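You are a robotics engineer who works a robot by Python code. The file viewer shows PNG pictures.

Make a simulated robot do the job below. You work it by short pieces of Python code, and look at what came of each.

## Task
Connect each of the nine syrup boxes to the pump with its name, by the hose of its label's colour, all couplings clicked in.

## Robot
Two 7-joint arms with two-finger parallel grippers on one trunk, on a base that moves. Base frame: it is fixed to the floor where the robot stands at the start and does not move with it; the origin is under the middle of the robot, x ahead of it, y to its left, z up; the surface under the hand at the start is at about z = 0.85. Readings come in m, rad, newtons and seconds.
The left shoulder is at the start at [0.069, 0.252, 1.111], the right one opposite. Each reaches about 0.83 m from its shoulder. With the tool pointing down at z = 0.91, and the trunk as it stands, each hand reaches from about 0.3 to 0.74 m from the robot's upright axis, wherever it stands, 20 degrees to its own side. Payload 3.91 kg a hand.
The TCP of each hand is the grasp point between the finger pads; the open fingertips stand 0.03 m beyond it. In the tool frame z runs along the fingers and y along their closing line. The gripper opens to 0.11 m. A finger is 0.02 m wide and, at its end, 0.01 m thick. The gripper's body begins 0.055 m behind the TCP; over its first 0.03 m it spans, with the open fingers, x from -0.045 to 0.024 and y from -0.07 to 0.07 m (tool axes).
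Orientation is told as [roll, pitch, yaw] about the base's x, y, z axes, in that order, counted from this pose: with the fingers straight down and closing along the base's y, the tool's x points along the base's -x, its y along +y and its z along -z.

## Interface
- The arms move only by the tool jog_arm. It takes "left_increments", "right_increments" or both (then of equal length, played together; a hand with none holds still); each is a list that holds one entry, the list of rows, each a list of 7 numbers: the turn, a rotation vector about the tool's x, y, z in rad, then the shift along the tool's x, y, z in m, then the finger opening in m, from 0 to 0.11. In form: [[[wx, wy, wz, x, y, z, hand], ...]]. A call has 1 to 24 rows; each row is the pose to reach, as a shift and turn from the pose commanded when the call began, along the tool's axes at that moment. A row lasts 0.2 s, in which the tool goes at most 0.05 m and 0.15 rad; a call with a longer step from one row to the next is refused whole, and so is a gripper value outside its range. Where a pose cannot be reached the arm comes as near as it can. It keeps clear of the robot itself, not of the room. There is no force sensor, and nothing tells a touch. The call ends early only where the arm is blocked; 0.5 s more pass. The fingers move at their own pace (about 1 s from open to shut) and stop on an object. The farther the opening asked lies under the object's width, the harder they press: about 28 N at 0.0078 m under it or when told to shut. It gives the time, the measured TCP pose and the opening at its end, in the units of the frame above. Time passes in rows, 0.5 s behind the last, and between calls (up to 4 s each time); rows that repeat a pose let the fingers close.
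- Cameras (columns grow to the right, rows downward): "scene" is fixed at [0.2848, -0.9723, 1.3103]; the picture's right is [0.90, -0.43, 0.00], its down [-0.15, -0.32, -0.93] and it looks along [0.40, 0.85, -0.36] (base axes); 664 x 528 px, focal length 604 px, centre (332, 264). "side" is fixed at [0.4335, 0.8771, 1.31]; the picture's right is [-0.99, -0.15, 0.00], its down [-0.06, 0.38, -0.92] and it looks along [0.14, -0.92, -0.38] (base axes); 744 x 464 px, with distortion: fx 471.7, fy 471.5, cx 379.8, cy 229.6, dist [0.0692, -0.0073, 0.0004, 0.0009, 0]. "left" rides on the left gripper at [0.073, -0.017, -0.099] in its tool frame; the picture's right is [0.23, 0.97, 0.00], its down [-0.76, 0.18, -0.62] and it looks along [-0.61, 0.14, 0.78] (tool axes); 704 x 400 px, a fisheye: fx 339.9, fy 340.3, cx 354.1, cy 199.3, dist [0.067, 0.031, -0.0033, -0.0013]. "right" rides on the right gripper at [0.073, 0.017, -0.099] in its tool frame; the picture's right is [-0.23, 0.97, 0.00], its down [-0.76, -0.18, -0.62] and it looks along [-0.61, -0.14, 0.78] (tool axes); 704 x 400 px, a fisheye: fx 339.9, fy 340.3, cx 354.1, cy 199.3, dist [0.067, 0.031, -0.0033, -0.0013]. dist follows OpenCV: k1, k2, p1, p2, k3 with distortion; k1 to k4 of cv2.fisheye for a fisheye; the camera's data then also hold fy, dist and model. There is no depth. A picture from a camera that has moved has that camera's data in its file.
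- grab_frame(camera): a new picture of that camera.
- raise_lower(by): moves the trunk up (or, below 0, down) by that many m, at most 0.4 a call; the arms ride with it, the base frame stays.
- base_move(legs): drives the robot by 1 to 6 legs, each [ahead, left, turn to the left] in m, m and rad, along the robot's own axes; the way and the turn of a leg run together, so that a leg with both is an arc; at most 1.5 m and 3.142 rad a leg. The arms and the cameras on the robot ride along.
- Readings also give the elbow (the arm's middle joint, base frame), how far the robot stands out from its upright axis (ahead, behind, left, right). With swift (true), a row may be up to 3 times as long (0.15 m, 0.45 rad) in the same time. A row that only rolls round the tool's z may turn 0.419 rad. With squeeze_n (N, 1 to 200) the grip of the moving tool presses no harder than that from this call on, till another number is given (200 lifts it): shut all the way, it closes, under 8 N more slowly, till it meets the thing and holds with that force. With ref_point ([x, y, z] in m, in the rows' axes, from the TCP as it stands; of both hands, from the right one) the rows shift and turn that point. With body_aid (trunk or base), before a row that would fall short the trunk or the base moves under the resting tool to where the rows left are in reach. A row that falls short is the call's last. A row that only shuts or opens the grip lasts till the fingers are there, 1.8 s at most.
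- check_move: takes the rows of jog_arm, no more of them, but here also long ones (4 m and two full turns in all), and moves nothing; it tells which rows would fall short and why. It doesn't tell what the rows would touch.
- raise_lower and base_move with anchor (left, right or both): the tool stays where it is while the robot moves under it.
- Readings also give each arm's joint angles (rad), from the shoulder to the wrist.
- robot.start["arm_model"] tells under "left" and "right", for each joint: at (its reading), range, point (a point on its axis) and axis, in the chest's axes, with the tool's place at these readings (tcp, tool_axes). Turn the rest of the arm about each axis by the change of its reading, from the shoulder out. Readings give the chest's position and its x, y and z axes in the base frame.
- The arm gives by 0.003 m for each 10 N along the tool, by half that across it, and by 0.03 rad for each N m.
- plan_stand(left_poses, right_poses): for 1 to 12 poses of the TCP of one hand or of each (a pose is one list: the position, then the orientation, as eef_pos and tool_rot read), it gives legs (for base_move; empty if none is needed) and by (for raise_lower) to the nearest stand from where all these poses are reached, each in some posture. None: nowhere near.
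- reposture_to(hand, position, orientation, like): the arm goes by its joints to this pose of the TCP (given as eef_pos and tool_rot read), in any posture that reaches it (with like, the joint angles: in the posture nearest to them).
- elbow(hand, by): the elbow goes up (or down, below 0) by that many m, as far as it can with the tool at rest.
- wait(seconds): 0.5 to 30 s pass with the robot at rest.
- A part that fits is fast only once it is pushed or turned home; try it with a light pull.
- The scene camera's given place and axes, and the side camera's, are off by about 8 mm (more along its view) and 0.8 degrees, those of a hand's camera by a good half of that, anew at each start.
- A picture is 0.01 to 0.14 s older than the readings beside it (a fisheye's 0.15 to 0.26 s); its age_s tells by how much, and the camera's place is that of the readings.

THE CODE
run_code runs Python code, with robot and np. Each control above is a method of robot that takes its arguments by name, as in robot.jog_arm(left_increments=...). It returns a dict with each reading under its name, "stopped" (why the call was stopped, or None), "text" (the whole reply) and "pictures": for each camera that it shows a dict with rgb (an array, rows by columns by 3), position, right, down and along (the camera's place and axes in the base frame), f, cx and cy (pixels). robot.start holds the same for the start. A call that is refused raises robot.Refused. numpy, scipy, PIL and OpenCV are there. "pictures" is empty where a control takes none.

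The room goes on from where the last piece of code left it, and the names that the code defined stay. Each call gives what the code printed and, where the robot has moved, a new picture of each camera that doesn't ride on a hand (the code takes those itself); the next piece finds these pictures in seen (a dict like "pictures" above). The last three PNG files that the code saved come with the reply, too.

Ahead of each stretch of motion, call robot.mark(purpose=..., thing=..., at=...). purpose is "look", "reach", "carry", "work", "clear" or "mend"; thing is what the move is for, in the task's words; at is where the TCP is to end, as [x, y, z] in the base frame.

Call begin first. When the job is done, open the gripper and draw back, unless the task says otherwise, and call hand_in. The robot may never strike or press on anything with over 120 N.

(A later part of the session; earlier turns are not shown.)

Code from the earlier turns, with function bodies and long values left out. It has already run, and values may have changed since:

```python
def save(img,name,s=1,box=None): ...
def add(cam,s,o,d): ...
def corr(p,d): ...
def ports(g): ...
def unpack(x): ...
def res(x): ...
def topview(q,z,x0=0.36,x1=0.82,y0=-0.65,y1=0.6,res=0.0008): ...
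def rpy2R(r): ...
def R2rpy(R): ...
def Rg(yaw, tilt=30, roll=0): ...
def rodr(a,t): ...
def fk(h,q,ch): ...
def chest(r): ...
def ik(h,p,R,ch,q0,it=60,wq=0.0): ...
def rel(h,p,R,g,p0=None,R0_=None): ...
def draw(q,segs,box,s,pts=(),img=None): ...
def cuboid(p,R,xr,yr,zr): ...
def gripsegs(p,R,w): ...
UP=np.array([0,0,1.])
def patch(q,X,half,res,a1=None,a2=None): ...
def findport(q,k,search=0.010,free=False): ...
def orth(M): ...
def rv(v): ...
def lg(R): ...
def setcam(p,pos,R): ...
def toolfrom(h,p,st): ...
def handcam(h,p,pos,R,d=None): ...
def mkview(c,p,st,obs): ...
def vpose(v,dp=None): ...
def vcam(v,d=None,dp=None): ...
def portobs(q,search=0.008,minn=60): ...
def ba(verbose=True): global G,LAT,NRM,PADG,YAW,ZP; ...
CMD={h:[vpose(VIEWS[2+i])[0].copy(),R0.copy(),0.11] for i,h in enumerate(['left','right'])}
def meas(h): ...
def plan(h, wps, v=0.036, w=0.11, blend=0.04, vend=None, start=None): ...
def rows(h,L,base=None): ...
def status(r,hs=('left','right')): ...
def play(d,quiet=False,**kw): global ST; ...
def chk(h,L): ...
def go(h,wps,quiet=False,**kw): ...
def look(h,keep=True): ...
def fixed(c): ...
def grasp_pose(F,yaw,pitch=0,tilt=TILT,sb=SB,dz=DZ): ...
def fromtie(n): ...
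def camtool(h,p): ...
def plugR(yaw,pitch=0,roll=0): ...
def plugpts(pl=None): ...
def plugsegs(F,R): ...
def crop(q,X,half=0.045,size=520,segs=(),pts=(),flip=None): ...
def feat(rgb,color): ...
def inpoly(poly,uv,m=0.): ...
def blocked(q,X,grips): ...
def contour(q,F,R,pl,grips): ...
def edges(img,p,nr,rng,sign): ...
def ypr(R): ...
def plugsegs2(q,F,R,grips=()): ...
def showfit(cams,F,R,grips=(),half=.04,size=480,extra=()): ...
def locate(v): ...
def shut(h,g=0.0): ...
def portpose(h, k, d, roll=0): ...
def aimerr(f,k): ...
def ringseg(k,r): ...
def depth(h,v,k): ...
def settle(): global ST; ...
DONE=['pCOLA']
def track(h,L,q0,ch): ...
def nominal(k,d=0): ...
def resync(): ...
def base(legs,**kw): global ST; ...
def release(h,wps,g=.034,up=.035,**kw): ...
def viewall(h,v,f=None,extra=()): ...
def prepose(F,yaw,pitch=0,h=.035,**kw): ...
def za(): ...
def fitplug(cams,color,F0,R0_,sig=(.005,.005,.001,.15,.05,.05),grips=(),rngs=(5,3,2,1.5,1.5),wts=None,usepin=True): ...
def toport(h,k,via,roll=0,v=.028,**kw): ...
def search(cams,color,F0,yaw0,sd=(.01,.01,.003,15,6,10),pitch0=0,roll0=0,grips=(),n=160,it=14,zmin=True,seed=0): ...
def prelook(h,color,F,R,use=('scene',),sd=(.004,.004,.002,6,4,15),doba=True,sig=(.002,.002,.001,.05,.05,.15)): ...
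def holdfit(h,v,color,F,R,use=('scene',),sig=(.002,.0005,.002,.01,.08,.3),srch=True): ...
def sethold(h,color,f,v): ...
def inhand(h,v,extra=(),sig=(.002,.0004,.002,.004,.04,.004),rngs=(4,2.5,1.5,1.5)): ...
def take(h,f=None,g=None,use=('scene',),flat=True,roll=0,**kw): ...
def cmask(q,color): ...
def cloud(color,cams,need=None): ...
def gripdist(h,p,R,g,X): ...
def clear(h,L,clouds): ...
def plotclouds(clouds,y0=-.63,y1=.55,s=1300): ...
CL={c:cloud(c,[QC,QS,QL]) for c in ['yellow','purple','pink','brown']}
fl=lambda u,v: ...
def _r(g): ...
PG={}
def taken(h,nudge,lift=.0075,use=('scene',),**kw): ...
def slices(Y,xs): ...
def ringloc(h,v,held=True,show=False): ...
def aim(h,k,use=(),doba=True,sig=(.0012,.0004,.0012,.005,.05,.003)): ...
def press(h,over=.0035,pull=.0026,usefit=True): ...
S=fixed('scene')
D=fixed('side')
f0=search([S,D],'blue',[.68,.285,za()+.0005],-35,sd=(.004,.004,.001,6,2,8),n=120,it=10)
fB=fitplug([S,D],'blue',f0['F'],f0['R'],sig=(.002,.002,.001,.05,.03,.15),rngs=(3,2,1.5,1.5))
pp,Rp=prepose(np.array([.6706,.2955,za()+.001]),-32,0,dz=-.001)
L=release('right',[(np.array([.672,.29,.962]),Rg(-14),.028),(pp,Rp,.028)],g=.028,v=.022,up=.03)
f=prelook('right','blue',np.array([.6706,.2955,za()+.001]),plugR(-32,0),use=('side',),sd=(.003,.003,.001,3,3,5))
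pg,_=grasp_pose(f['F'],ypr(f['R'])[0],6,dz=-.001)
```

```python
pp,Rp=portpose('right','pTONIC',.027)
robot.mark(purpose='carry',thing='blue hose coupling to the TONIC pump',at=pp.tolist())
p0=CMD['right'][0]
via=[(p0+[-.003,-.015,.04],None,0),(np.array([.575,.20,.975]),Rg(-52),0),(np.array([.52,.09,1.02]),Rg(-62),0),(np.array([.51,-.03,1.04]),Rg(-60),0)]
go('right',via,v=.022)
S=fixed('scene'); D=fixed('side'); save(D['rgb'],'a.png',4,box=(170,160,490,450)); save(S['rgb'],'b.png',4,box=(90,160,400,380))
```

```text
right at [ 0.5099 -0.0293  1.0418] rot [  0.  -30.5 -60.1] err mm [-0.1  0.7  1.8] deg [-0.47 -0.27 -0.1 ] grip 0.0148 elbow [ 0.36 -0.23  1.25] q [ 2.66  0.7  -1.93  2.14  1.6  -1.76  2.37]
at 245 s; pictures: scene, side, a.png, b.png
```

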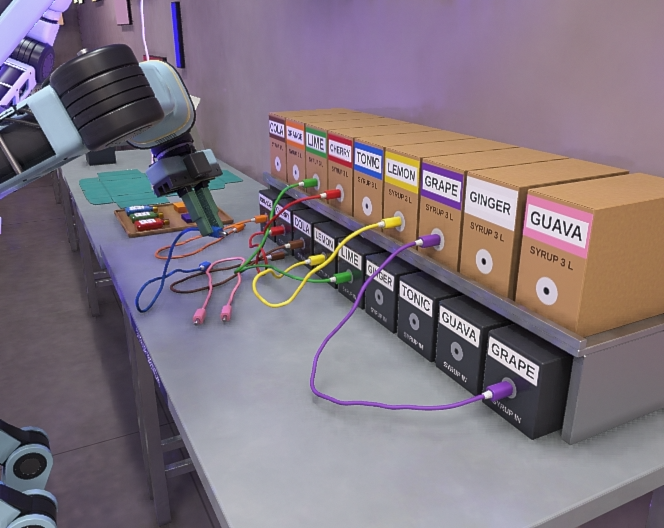

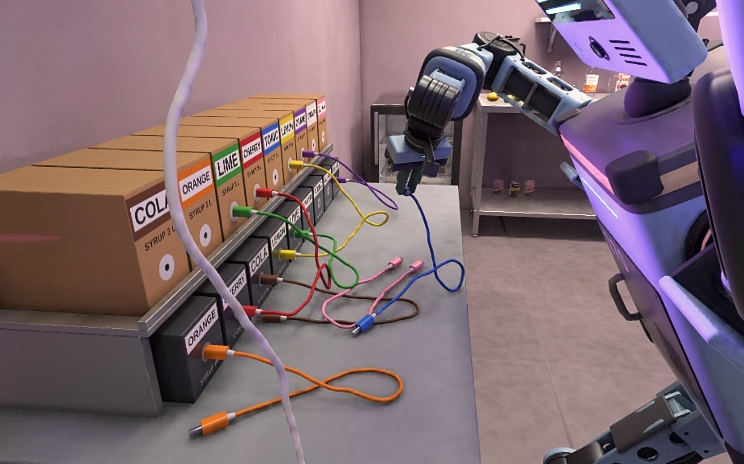

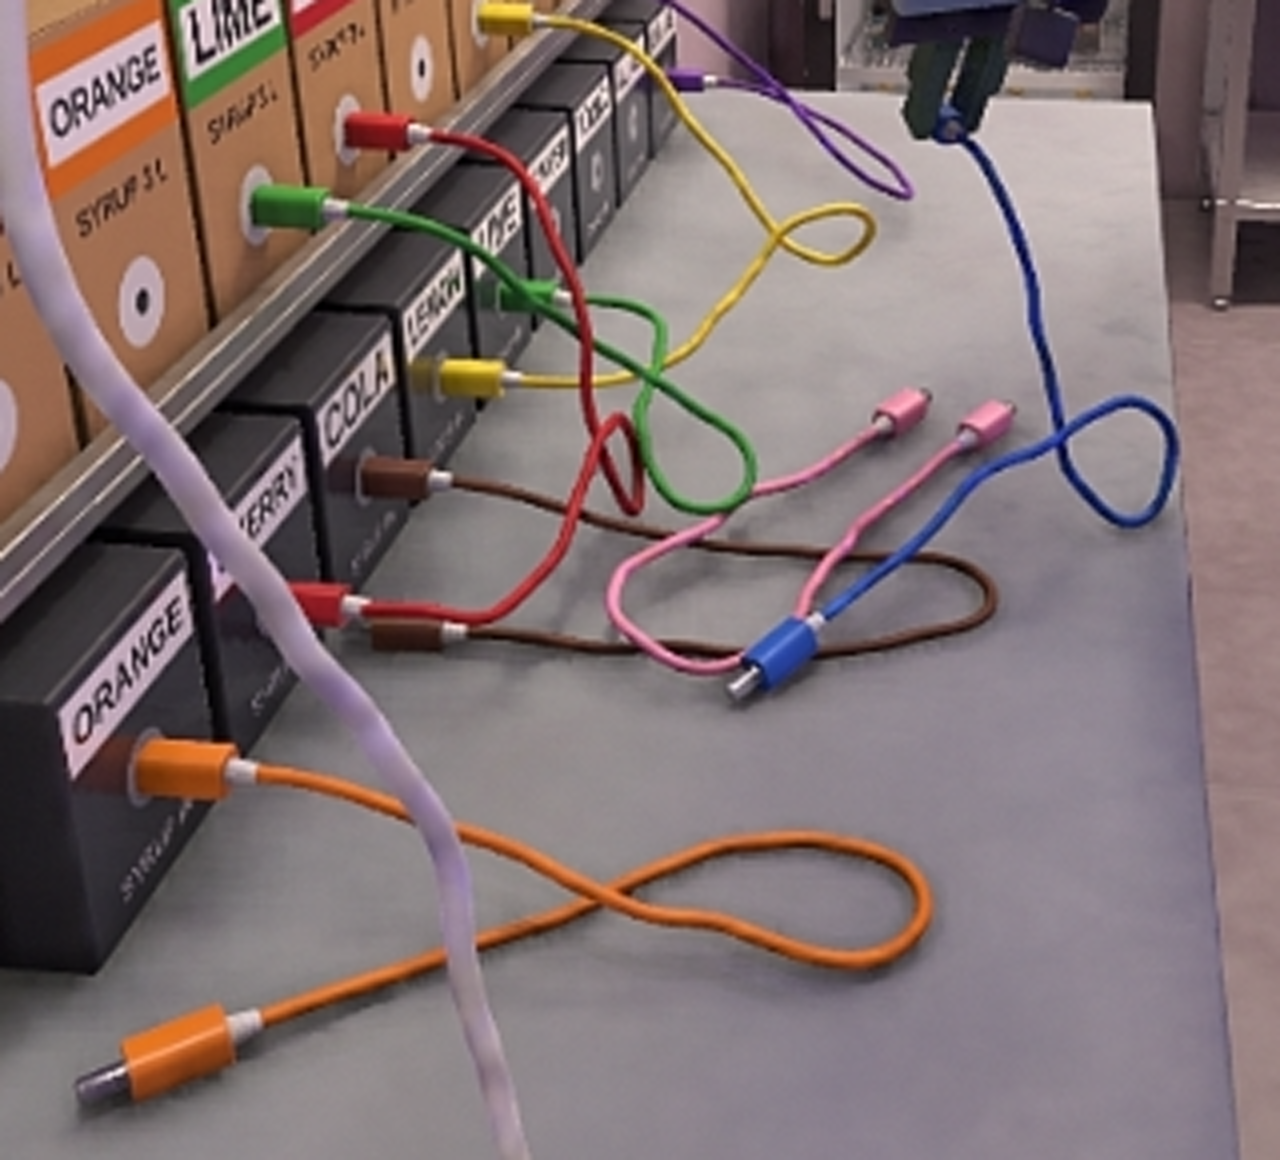

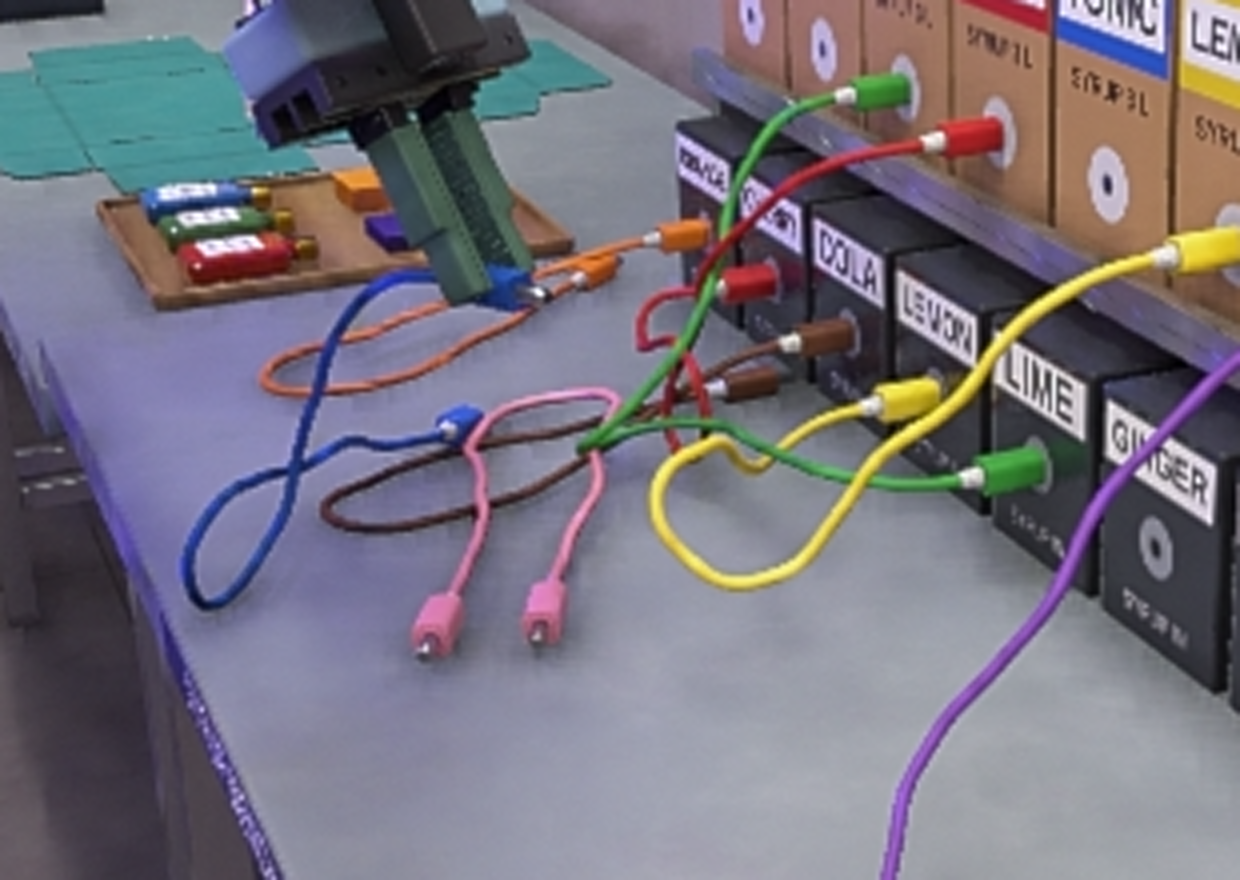

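```python
via=[(np.array([.545,-.16,1.09]),Rg(-64),0),(np.array([.57,-.31,1.13]),Rg(-58),0),(np.array([.64,-.275,1.09]),Rg(-25),0),(np.array([.665,-.228,1.03]),Rg(-4),0),(np.array([.668,-.226,.985]),Rp,0)]
go('right',via,v=.022)
S=fixed('scene'); D=fixed('side'); save(vcam(look('right',False))['rgb'][::-1,::-1],'a.png',2); save(S['rgb'],'b.png',3,box=(120,140,560,470))
```

```text
right at [ 0.6679 -0.2269  0.9864] rot [ -0.2 -29.4   1.1] err mm [-0.1 -0.9  1.4] deg [-0.15 -0.21  0.08] grip 0.0149 elbow [ 0.29 -0.33  1.15] q [ 2.33  1.16 -1.81  1.61  1.44 -1.11  0.48]
at 251 s; pictures: scene, side, a.png, b.png
```

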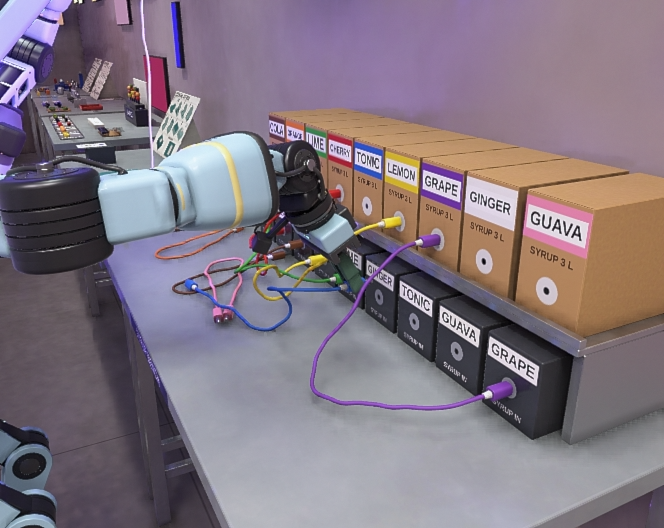

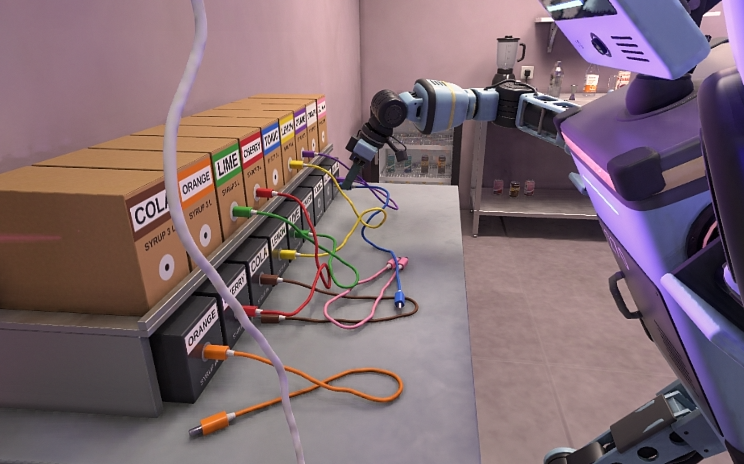

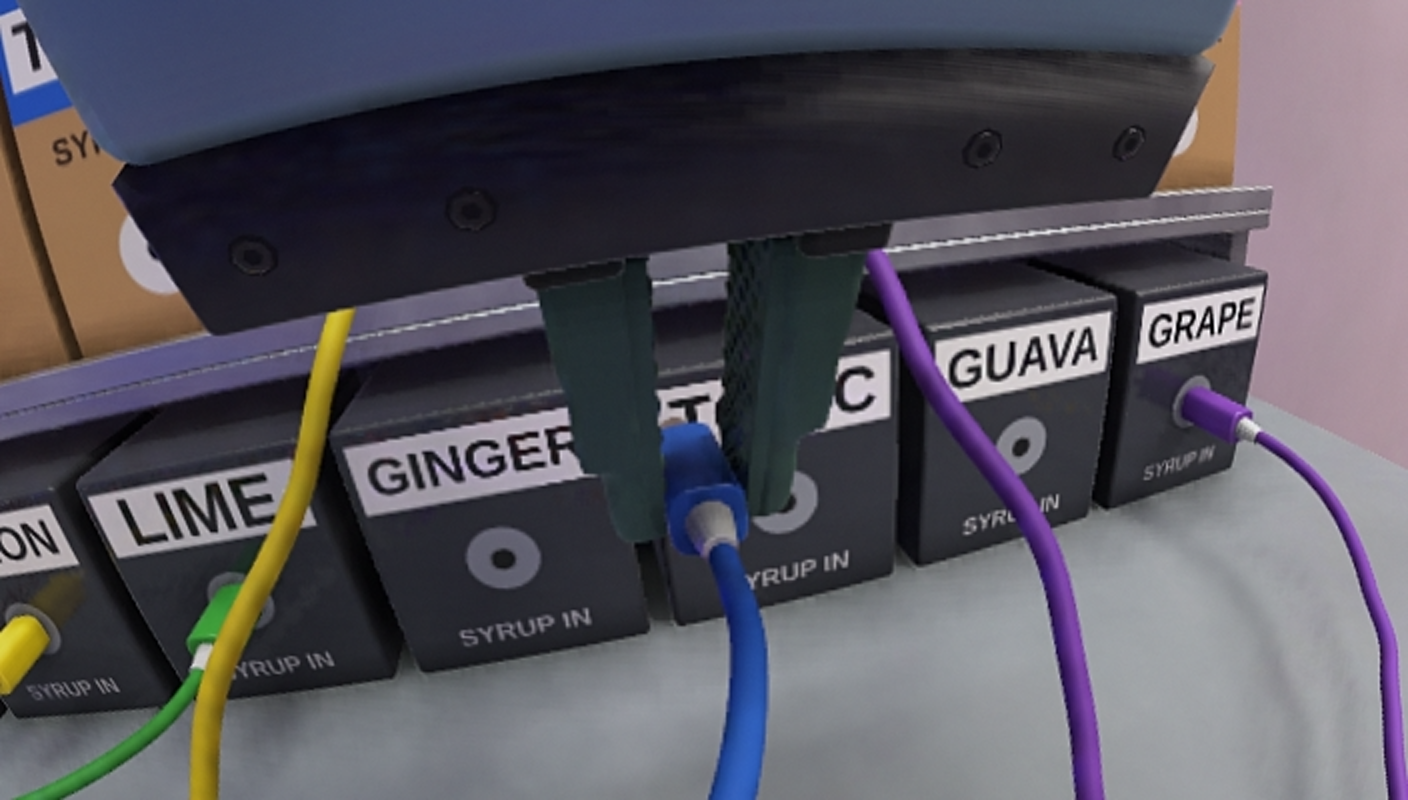

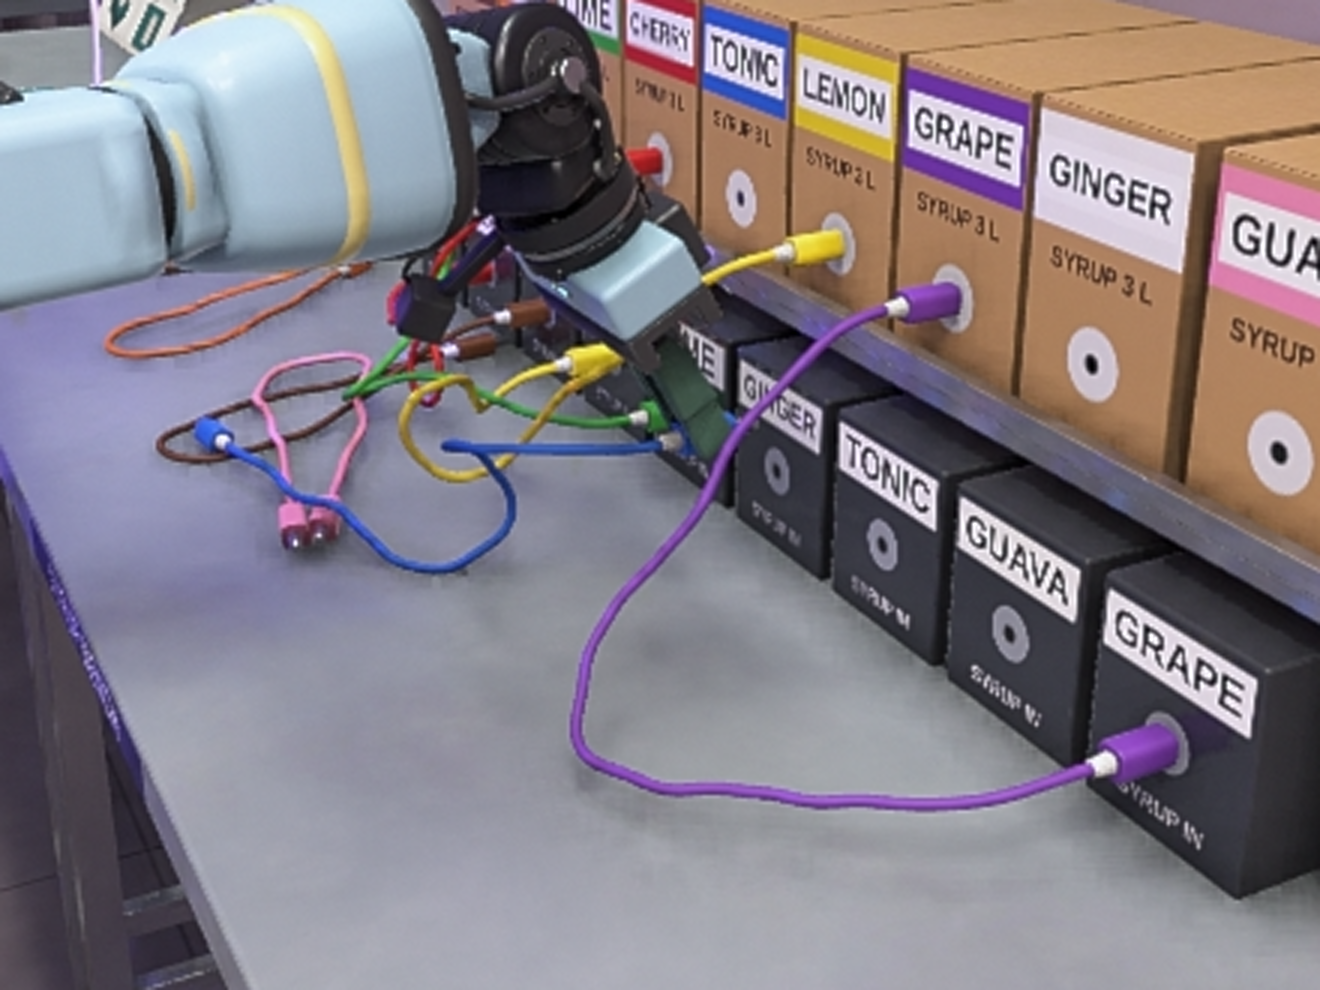

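```python
toport('right','pTONIC',[(np.array([.672,-.232,.94]),Rp,0)],v=.018,blend=.02)
f=aim('right','pTONIC',use=('scene',))
```

```text
right at [ 0.7083 -0.2703  0.9233] rot [ -0.1 -29.4   1.1] err mm [-0.7  0.5  0. ] deg [-0.1  -0.21  0.16] grip 0.0149 elbow [ 0.31 -0.32  1.13] q [ 2.18  1.07 -1.83  1.33  1.52 -0.94  0.28]
rings [('pLIME', 20), ('pGINGER', 48), ('pTONIC', 15), ('pGUAVA', 33), ('pGRAPE', 32)] tip moved [ 0.07  0.03 -0.03] bias 0.02 med 0.08
ports ['pGINGER'] dp [ 0.6 -0.5  0.6  0.5 -0.   0.1] act-cmd [-0.1 -0.4  0.4]
aim by hold [-13.3  -0.3   0.6] by fit [-12.8  -0.5   0.6] [ 1.   0.6 -0.1] shift [ 0.4 -0.1 -0.2 -1.7  6.5  0.1] bias [0.5 0.4 0.4 0. ] med 0.20
at 253 s; pictures: scene, side, a.png, b.png
```

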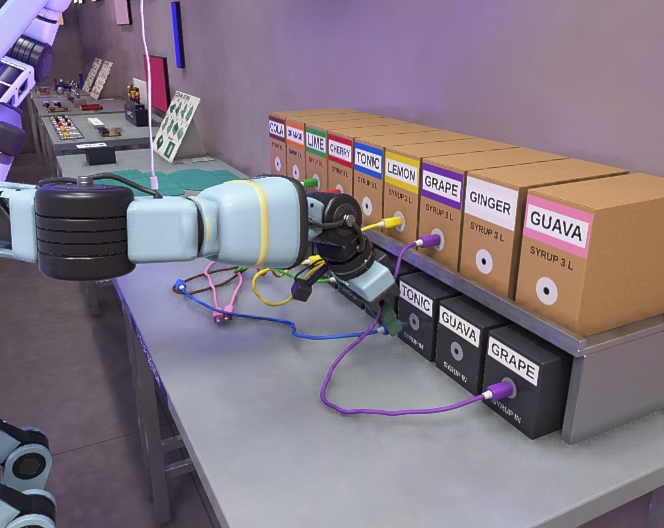

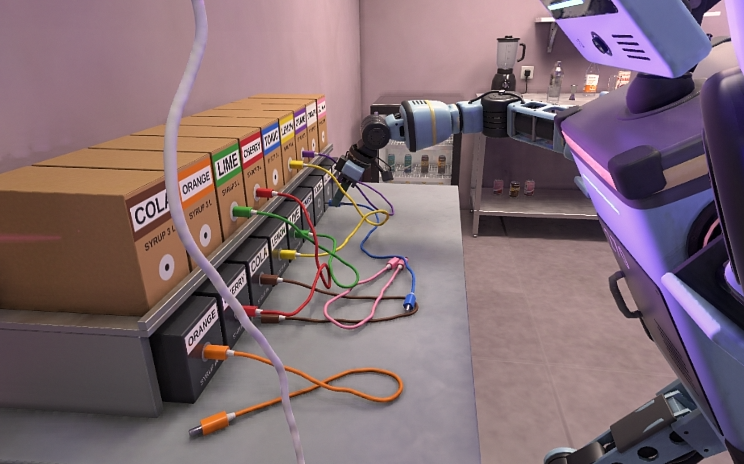

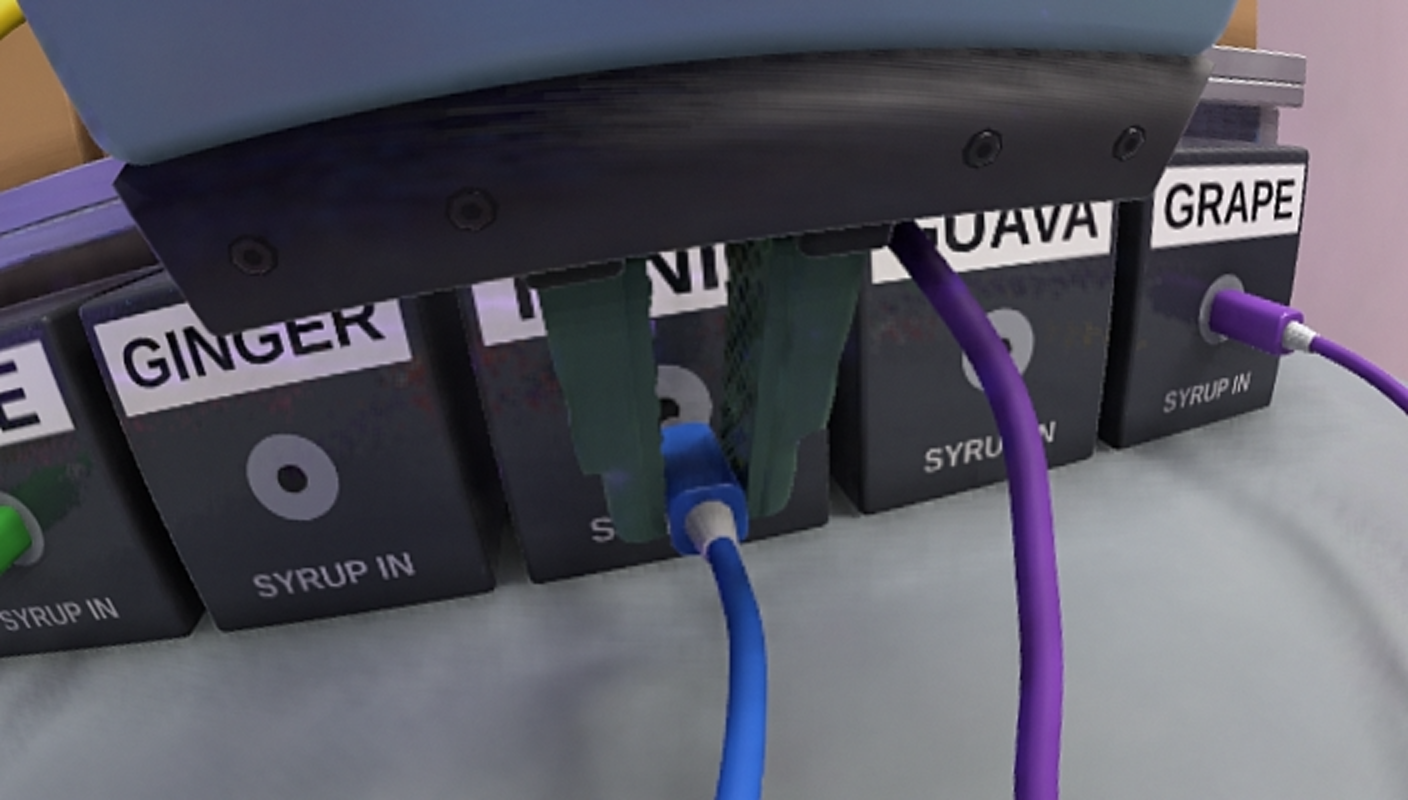

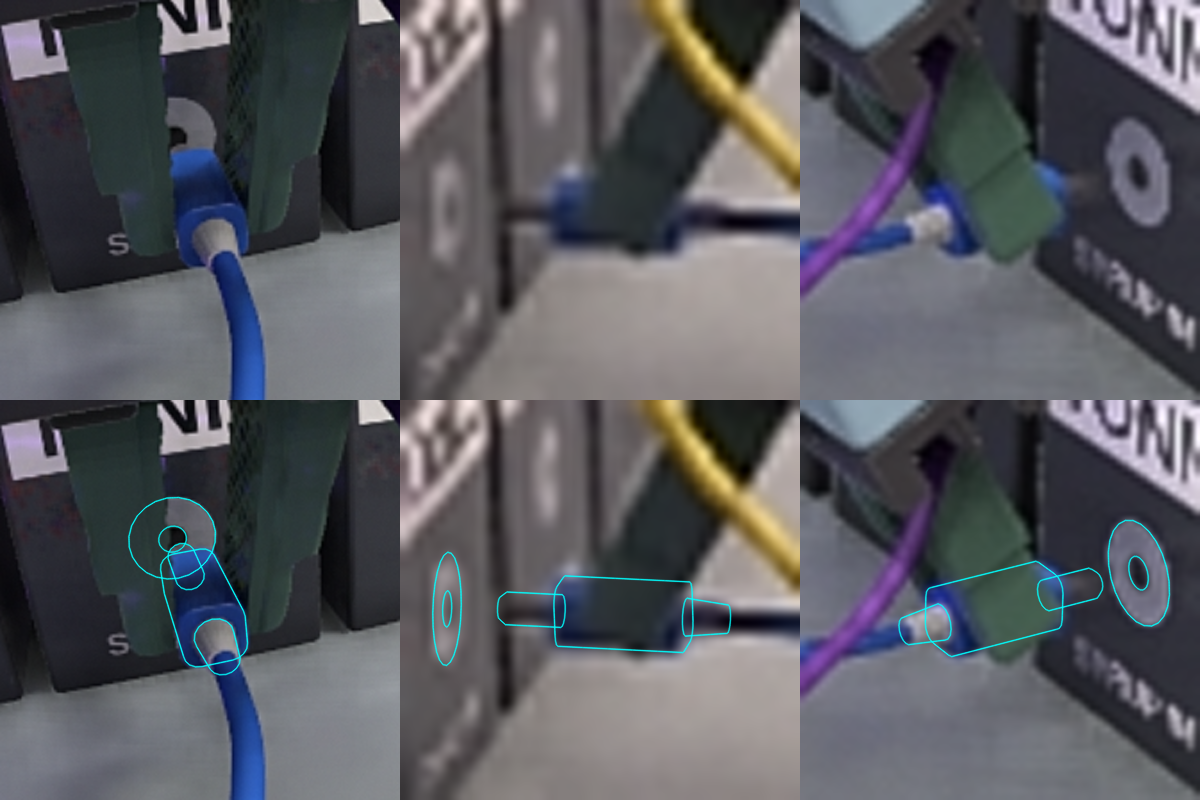

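```python
ok=press('right')
S=fixed('scene'); D=fixed('side'); save(S['rgb'],'a.png',3,box=(120,140,560,470)); save(topview(D,.858,x0=.39,x1=.70,y0=-.15,y1=.3,res=.0004),'c.png')
```

```text
hold [-14.   -0.2  34.4] tilt 28.8 roll 0
pressed: reading from seat [ 0.1 -0.4  1.9]
rings [('pGINGER', 48), ('pTONIC', 8), ('pGUAVA', 35), ('pGRAPE', 34)] tip moved [ 0.35  0.33 -0.37] bias 0.03 med 0.07
pulled by 2.6: reading [-0.4 -0.2  1.4] face by ports [-0.4 -0.   0.4] ['pGINGER'] slip [-0.1 -0.   0.1  0.2  0.7 -0.1] grip 0.0148
at 257 s; pictures: scene, side, b.png, a.png, c.png
```

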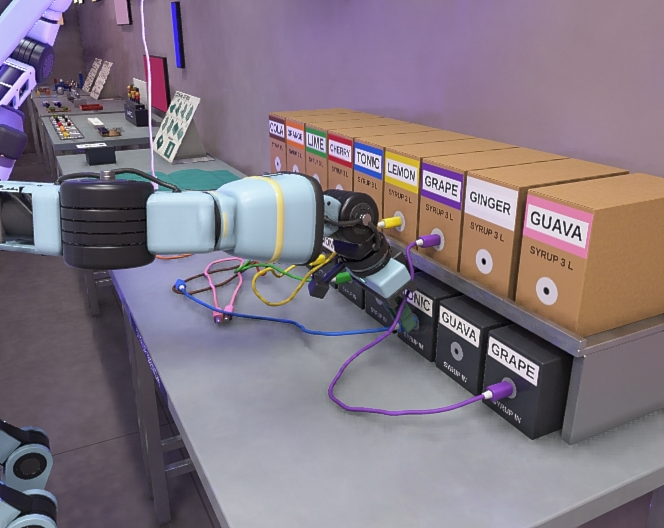

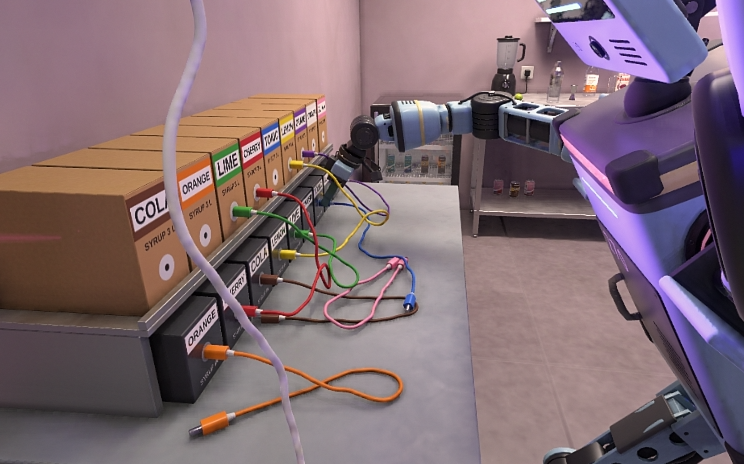

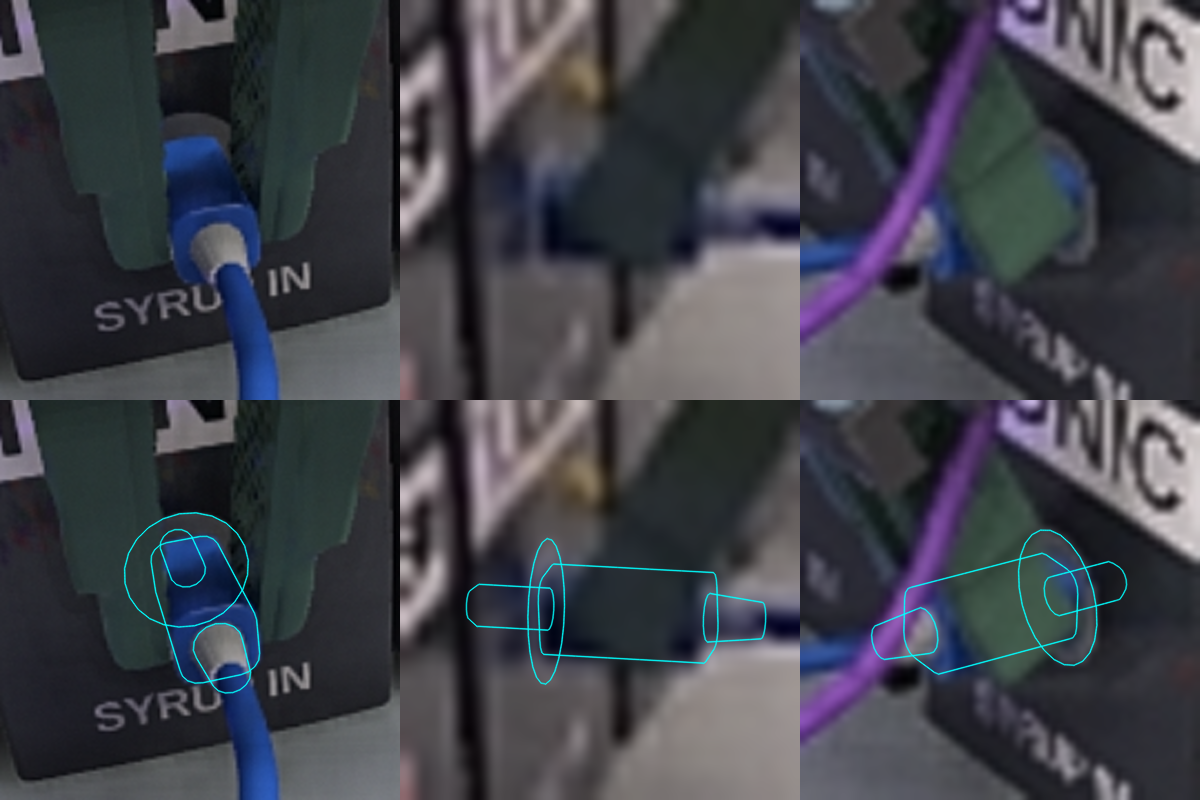

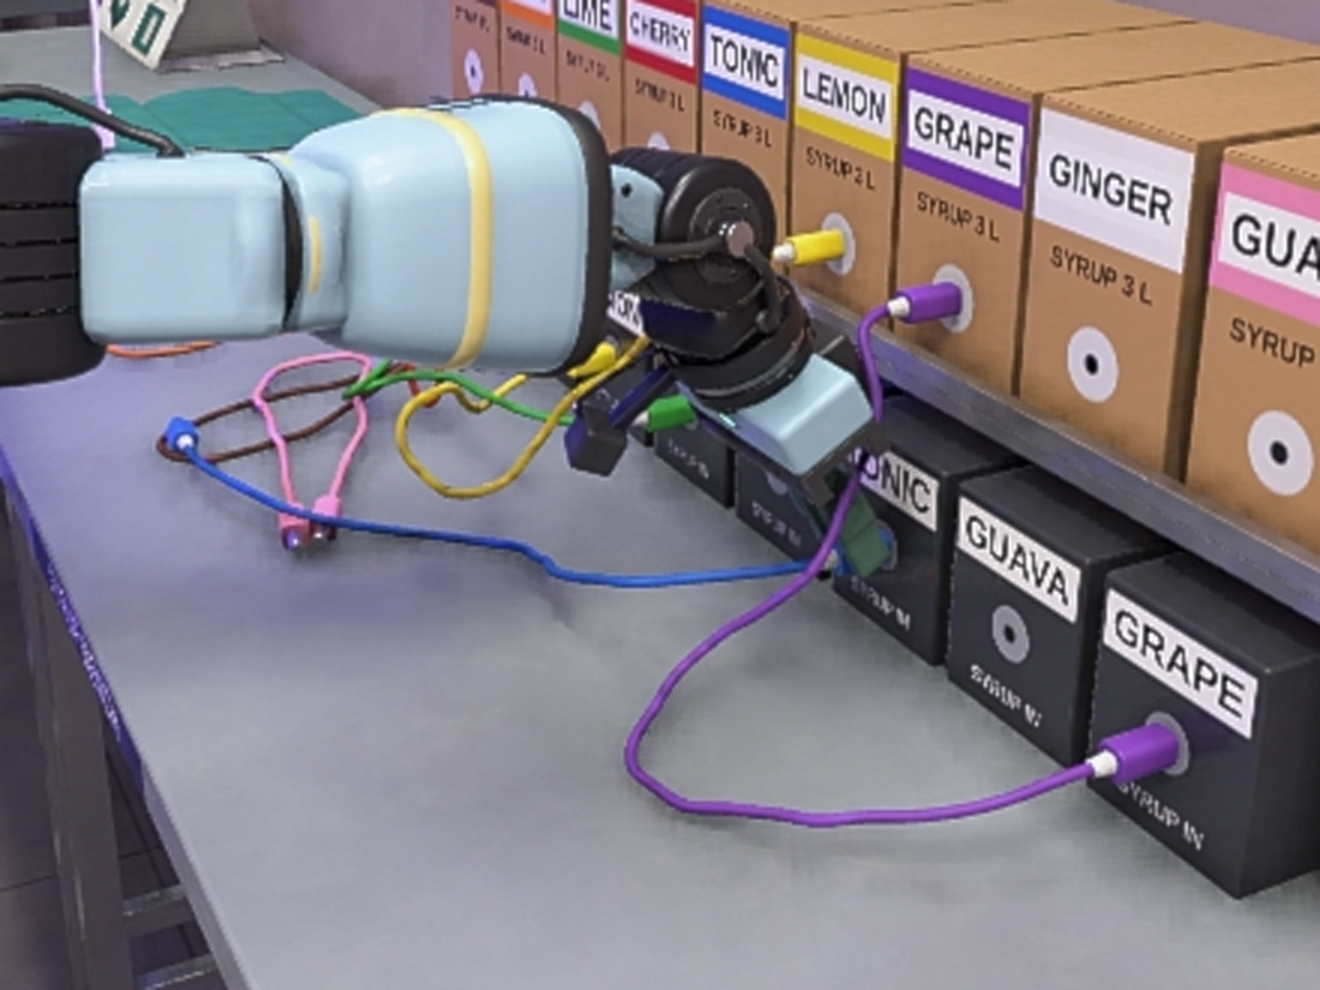

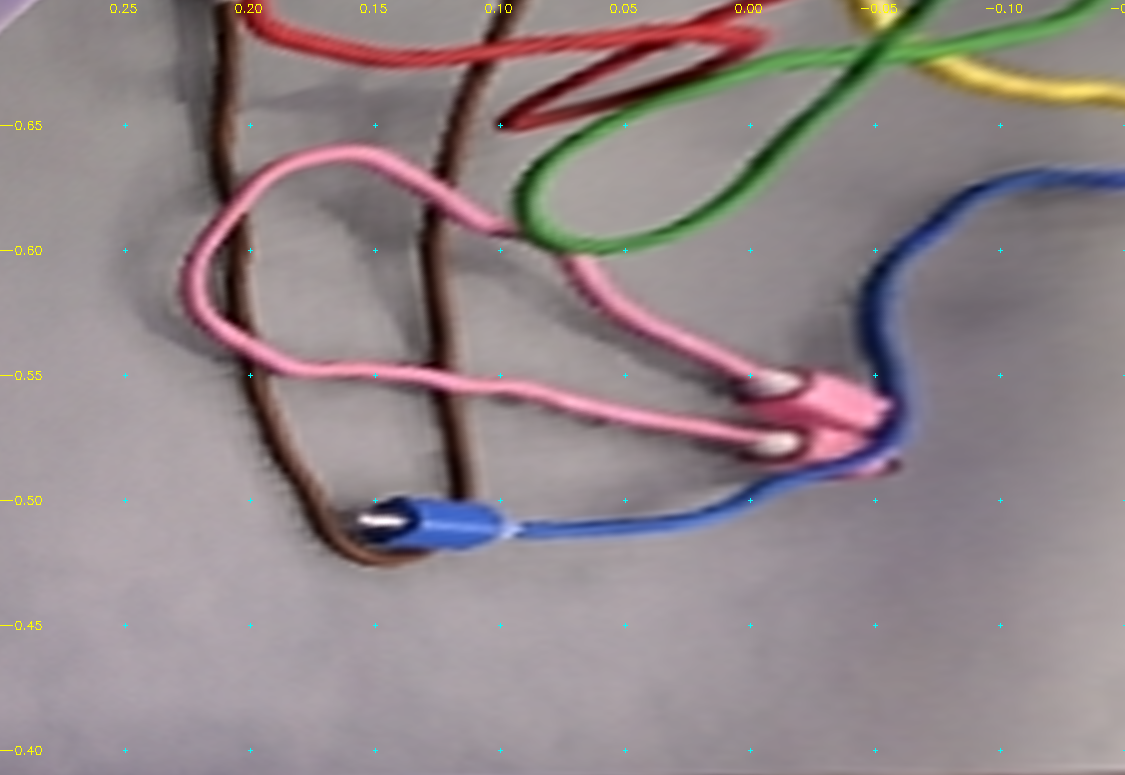

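```python
DONE.append('pTONIC')
f0=search([S,D],'blue',[.49,.152,za()+.004],92,sd=(.004,.005,.003,5,6,15),n=140,it=12)
fB=fitplug([S,D],'blue',f0['F'],f0['R'],sig=(.002,.002,.002,.05,.08,.3),rngs=(3,2,1.5,1.5)); PG['B2']=fB; print(f0['F'],ypr(f0['R']),fB['F'],ypr(fB['R']))
save(showfit([S,D],fB['F'],fB['R'],size=450,half=.05),'a.png')
y,pt,_=ypr(fB['R']); pp,Rp=prepose(fB['F'],y,pt,dz=-.001)
L=release('right',[(np.array([.695,-.24,.97]),Rg(1),.028),(np.array([.65,-.22,1.04]),Rg(10),.028),(np.array([.53,-.08,1.06]),Rg(60),.028),(pp+[0,-.03,.06],Rp,.028),(pp,Rp,.028)],g=.024,v=.032,up=.03)
print(pp,len(L))
```

```text
[0.4905 0.1486 0.861 ] [86.6 -3.1 16.6] [0.491  0.1487 0.8592] [86.3 -3.7 24. ]
[0.4886 0.1115 0.921 ] 23
at 257 s; pictures: scene, side, a.png
```

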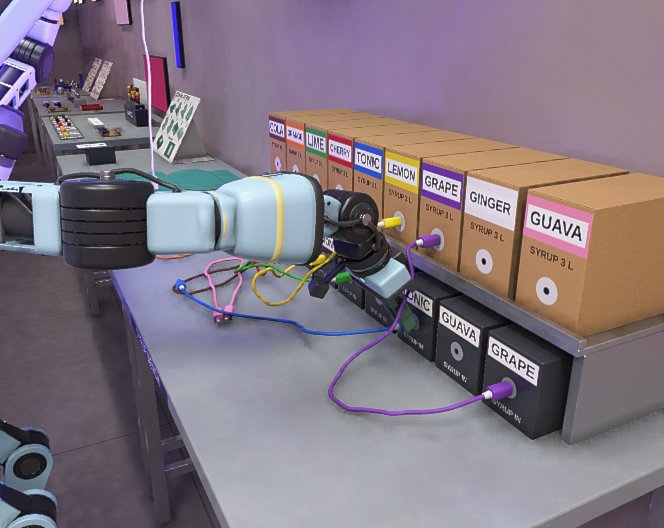

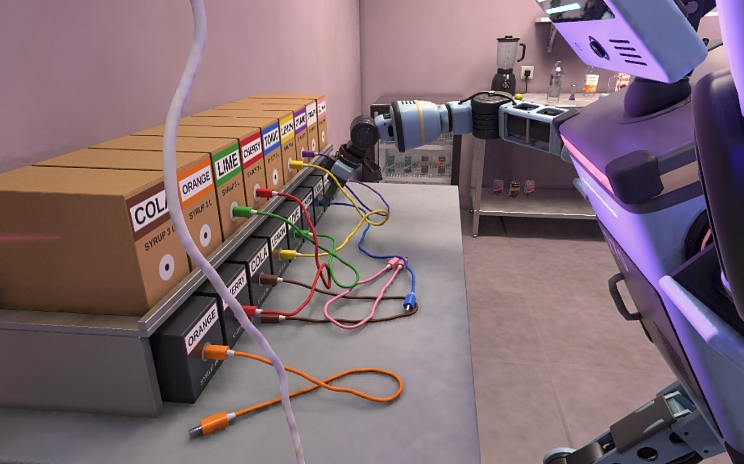

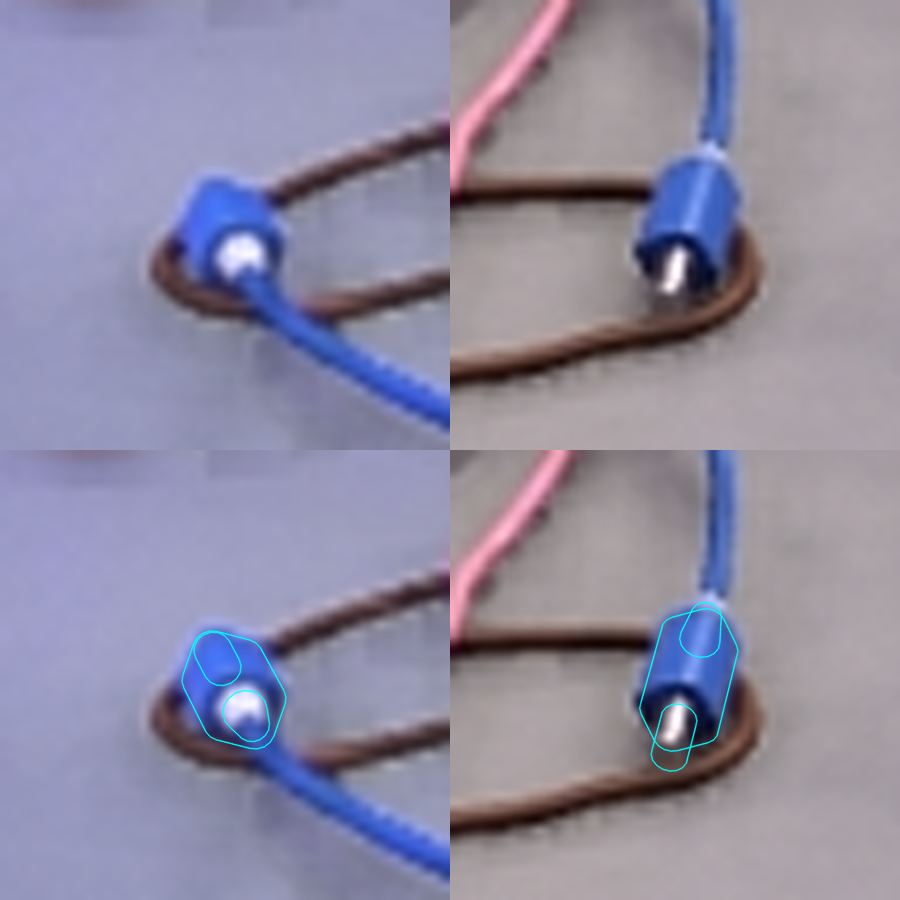

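```python
pp,Rp=prepose(fB['F']+[0,0,.002],86.5,-1.6,dz=-.001)
robot.mark(purpose='reach',thing='other blue hose coupling',at=pp.tolist())
L=release('right',[(np.array([.695,-.24,.97]),Rg(1),.028),(np.array([.65,-.22,1.04]),Rg(10),.028),(np.array([.53,-.08,1.06]),Rg(60),.028),(pp+[0,-.03,.06],Rp,.028),(pp,Rp,.028)],g=.024,v=.032,up=.03)
play({'right':L})
f=prelook('right','blue',fB['F'],fB['R'],use=('side',),sd=(.002,.003,.002,3,4,10),sig=(.003,.002,.002,.05,.08,.2))
```

```text
right at [0.4878 0.1104 0.923 ] rot [  0.1 -28.   86.6] err mm [-0.9 -0.1  1. ] deg [-0.38  0.07  0.1 ] grip 0.0276 elbow [ 0.38 -0.26  1.14] q [ 2.2   0.82 -1.8   2.13  1.7  -0.93 -0.26]
ports [] dp [0. 0. 0. 0. 0. 0.] act-cmd [-0.8 -0.4  0.3]
search [0.491  0.149  0.8612] [84.9 -3.  24.5] 0.48
plug [0.491  0.1492 0.8598] [84.8 -4.7 28.4] sd [ 0.6  0.3  0.4  8.4 10.6 53.6] med 0.16 za 0.8579
at 262 s; pictures: scene, side, a.png, b.png
```

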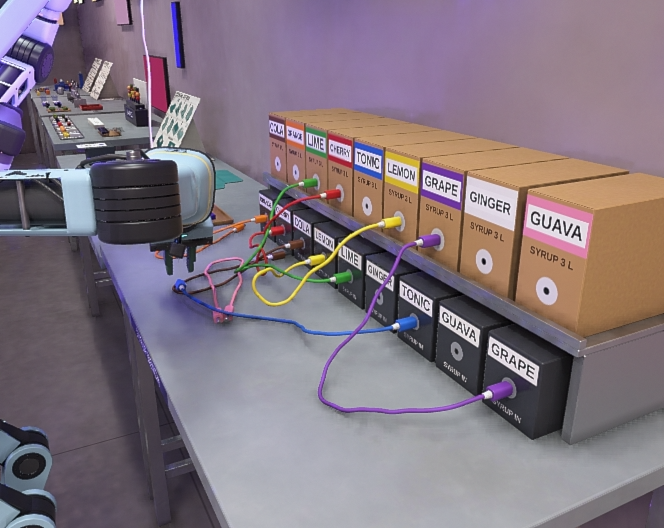

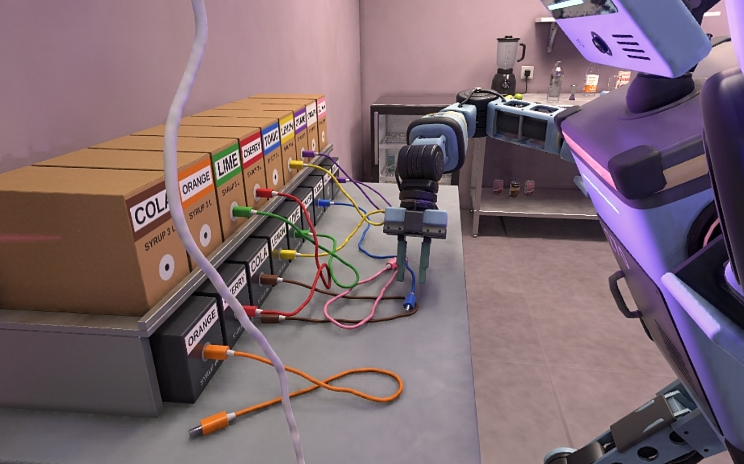

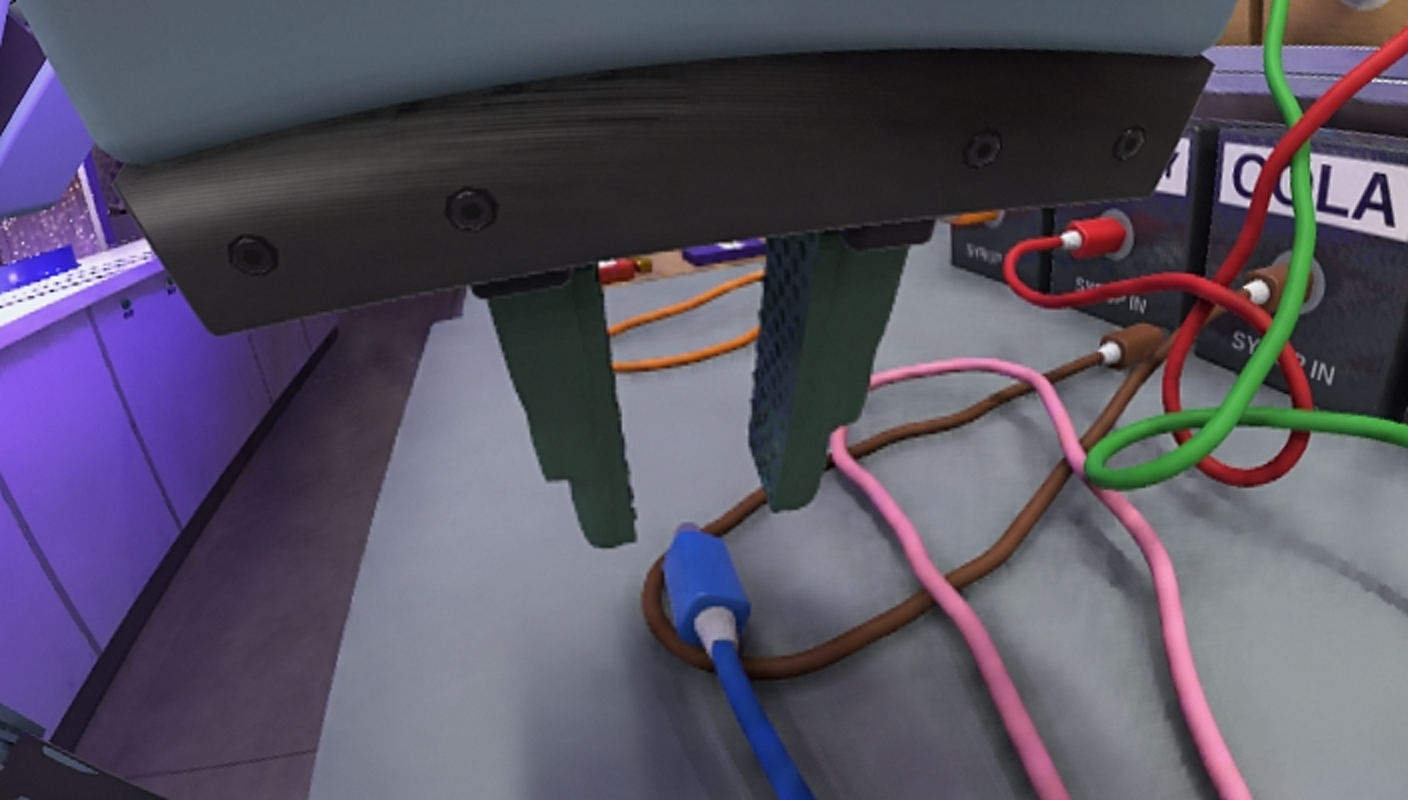

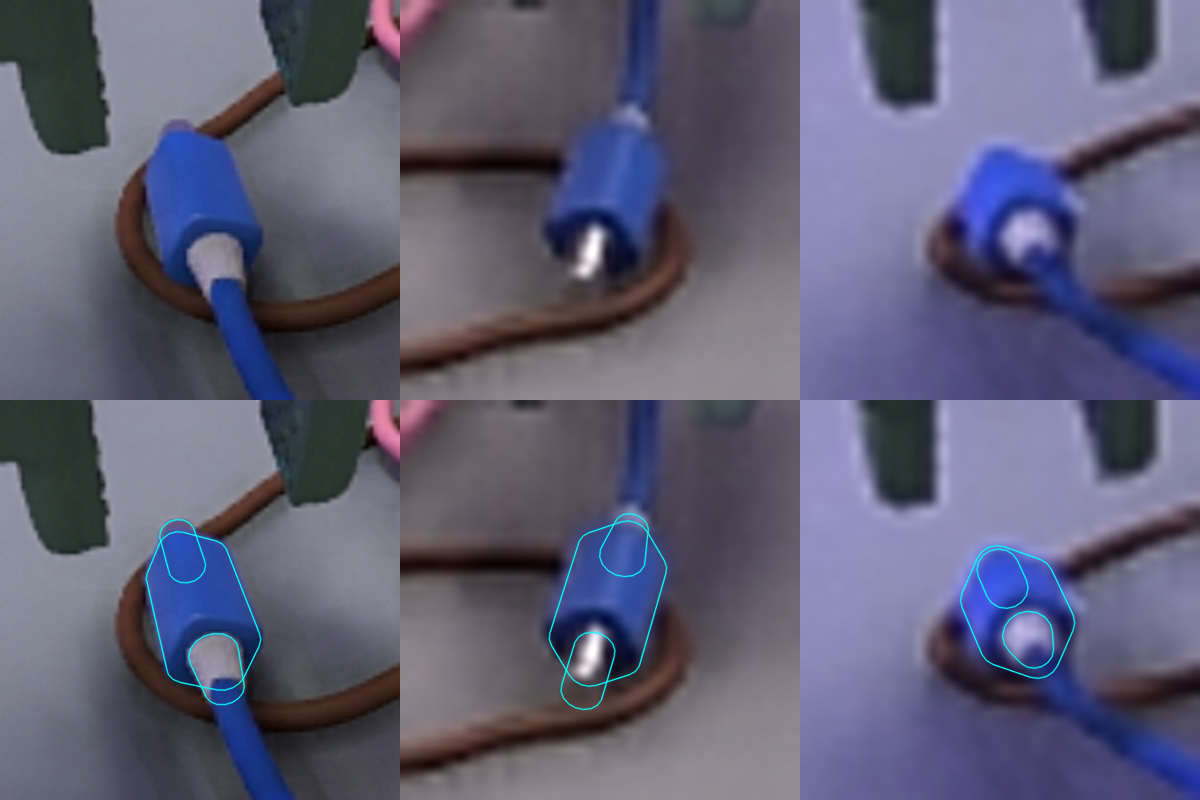

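```python
pg,_=grasp_pose(f['F'],ypr(f['R'])[0],-4.7,dz=.0002)
robot.mark(purpose='reach',thing='other blue hose coupling',at=pg.tolist())
v=take('right',flat=False,dz=.0002,sb=.015,use=('side',),g=.024)
```

```text
right at [0.4896 0.1209 0.8876] rot [  0.2 -25.2  84.6] err mm [ 0.3 -1.1 -0.4] deg [-0.07  0.21 -0.13] grip 0.017 elbow [ 0.39 -0.25  1.13] q [ 2.22  0.74 -1.88  2.12  1.61 -0.9  -0.15]
tcp-aim [ 0.7 -0.7 -0.7] []
plug [0.4919 0.1493 0.8599] [84.9 -4.5 28.5] shift [  0.2  -0.1   0.2   5.    2.7 143.6] med 0.17
hold [-14.1  -0.2  37.2] tilt 29.7 roll 28
at 264 s; pictures: scene, side, a.png, b.png
```

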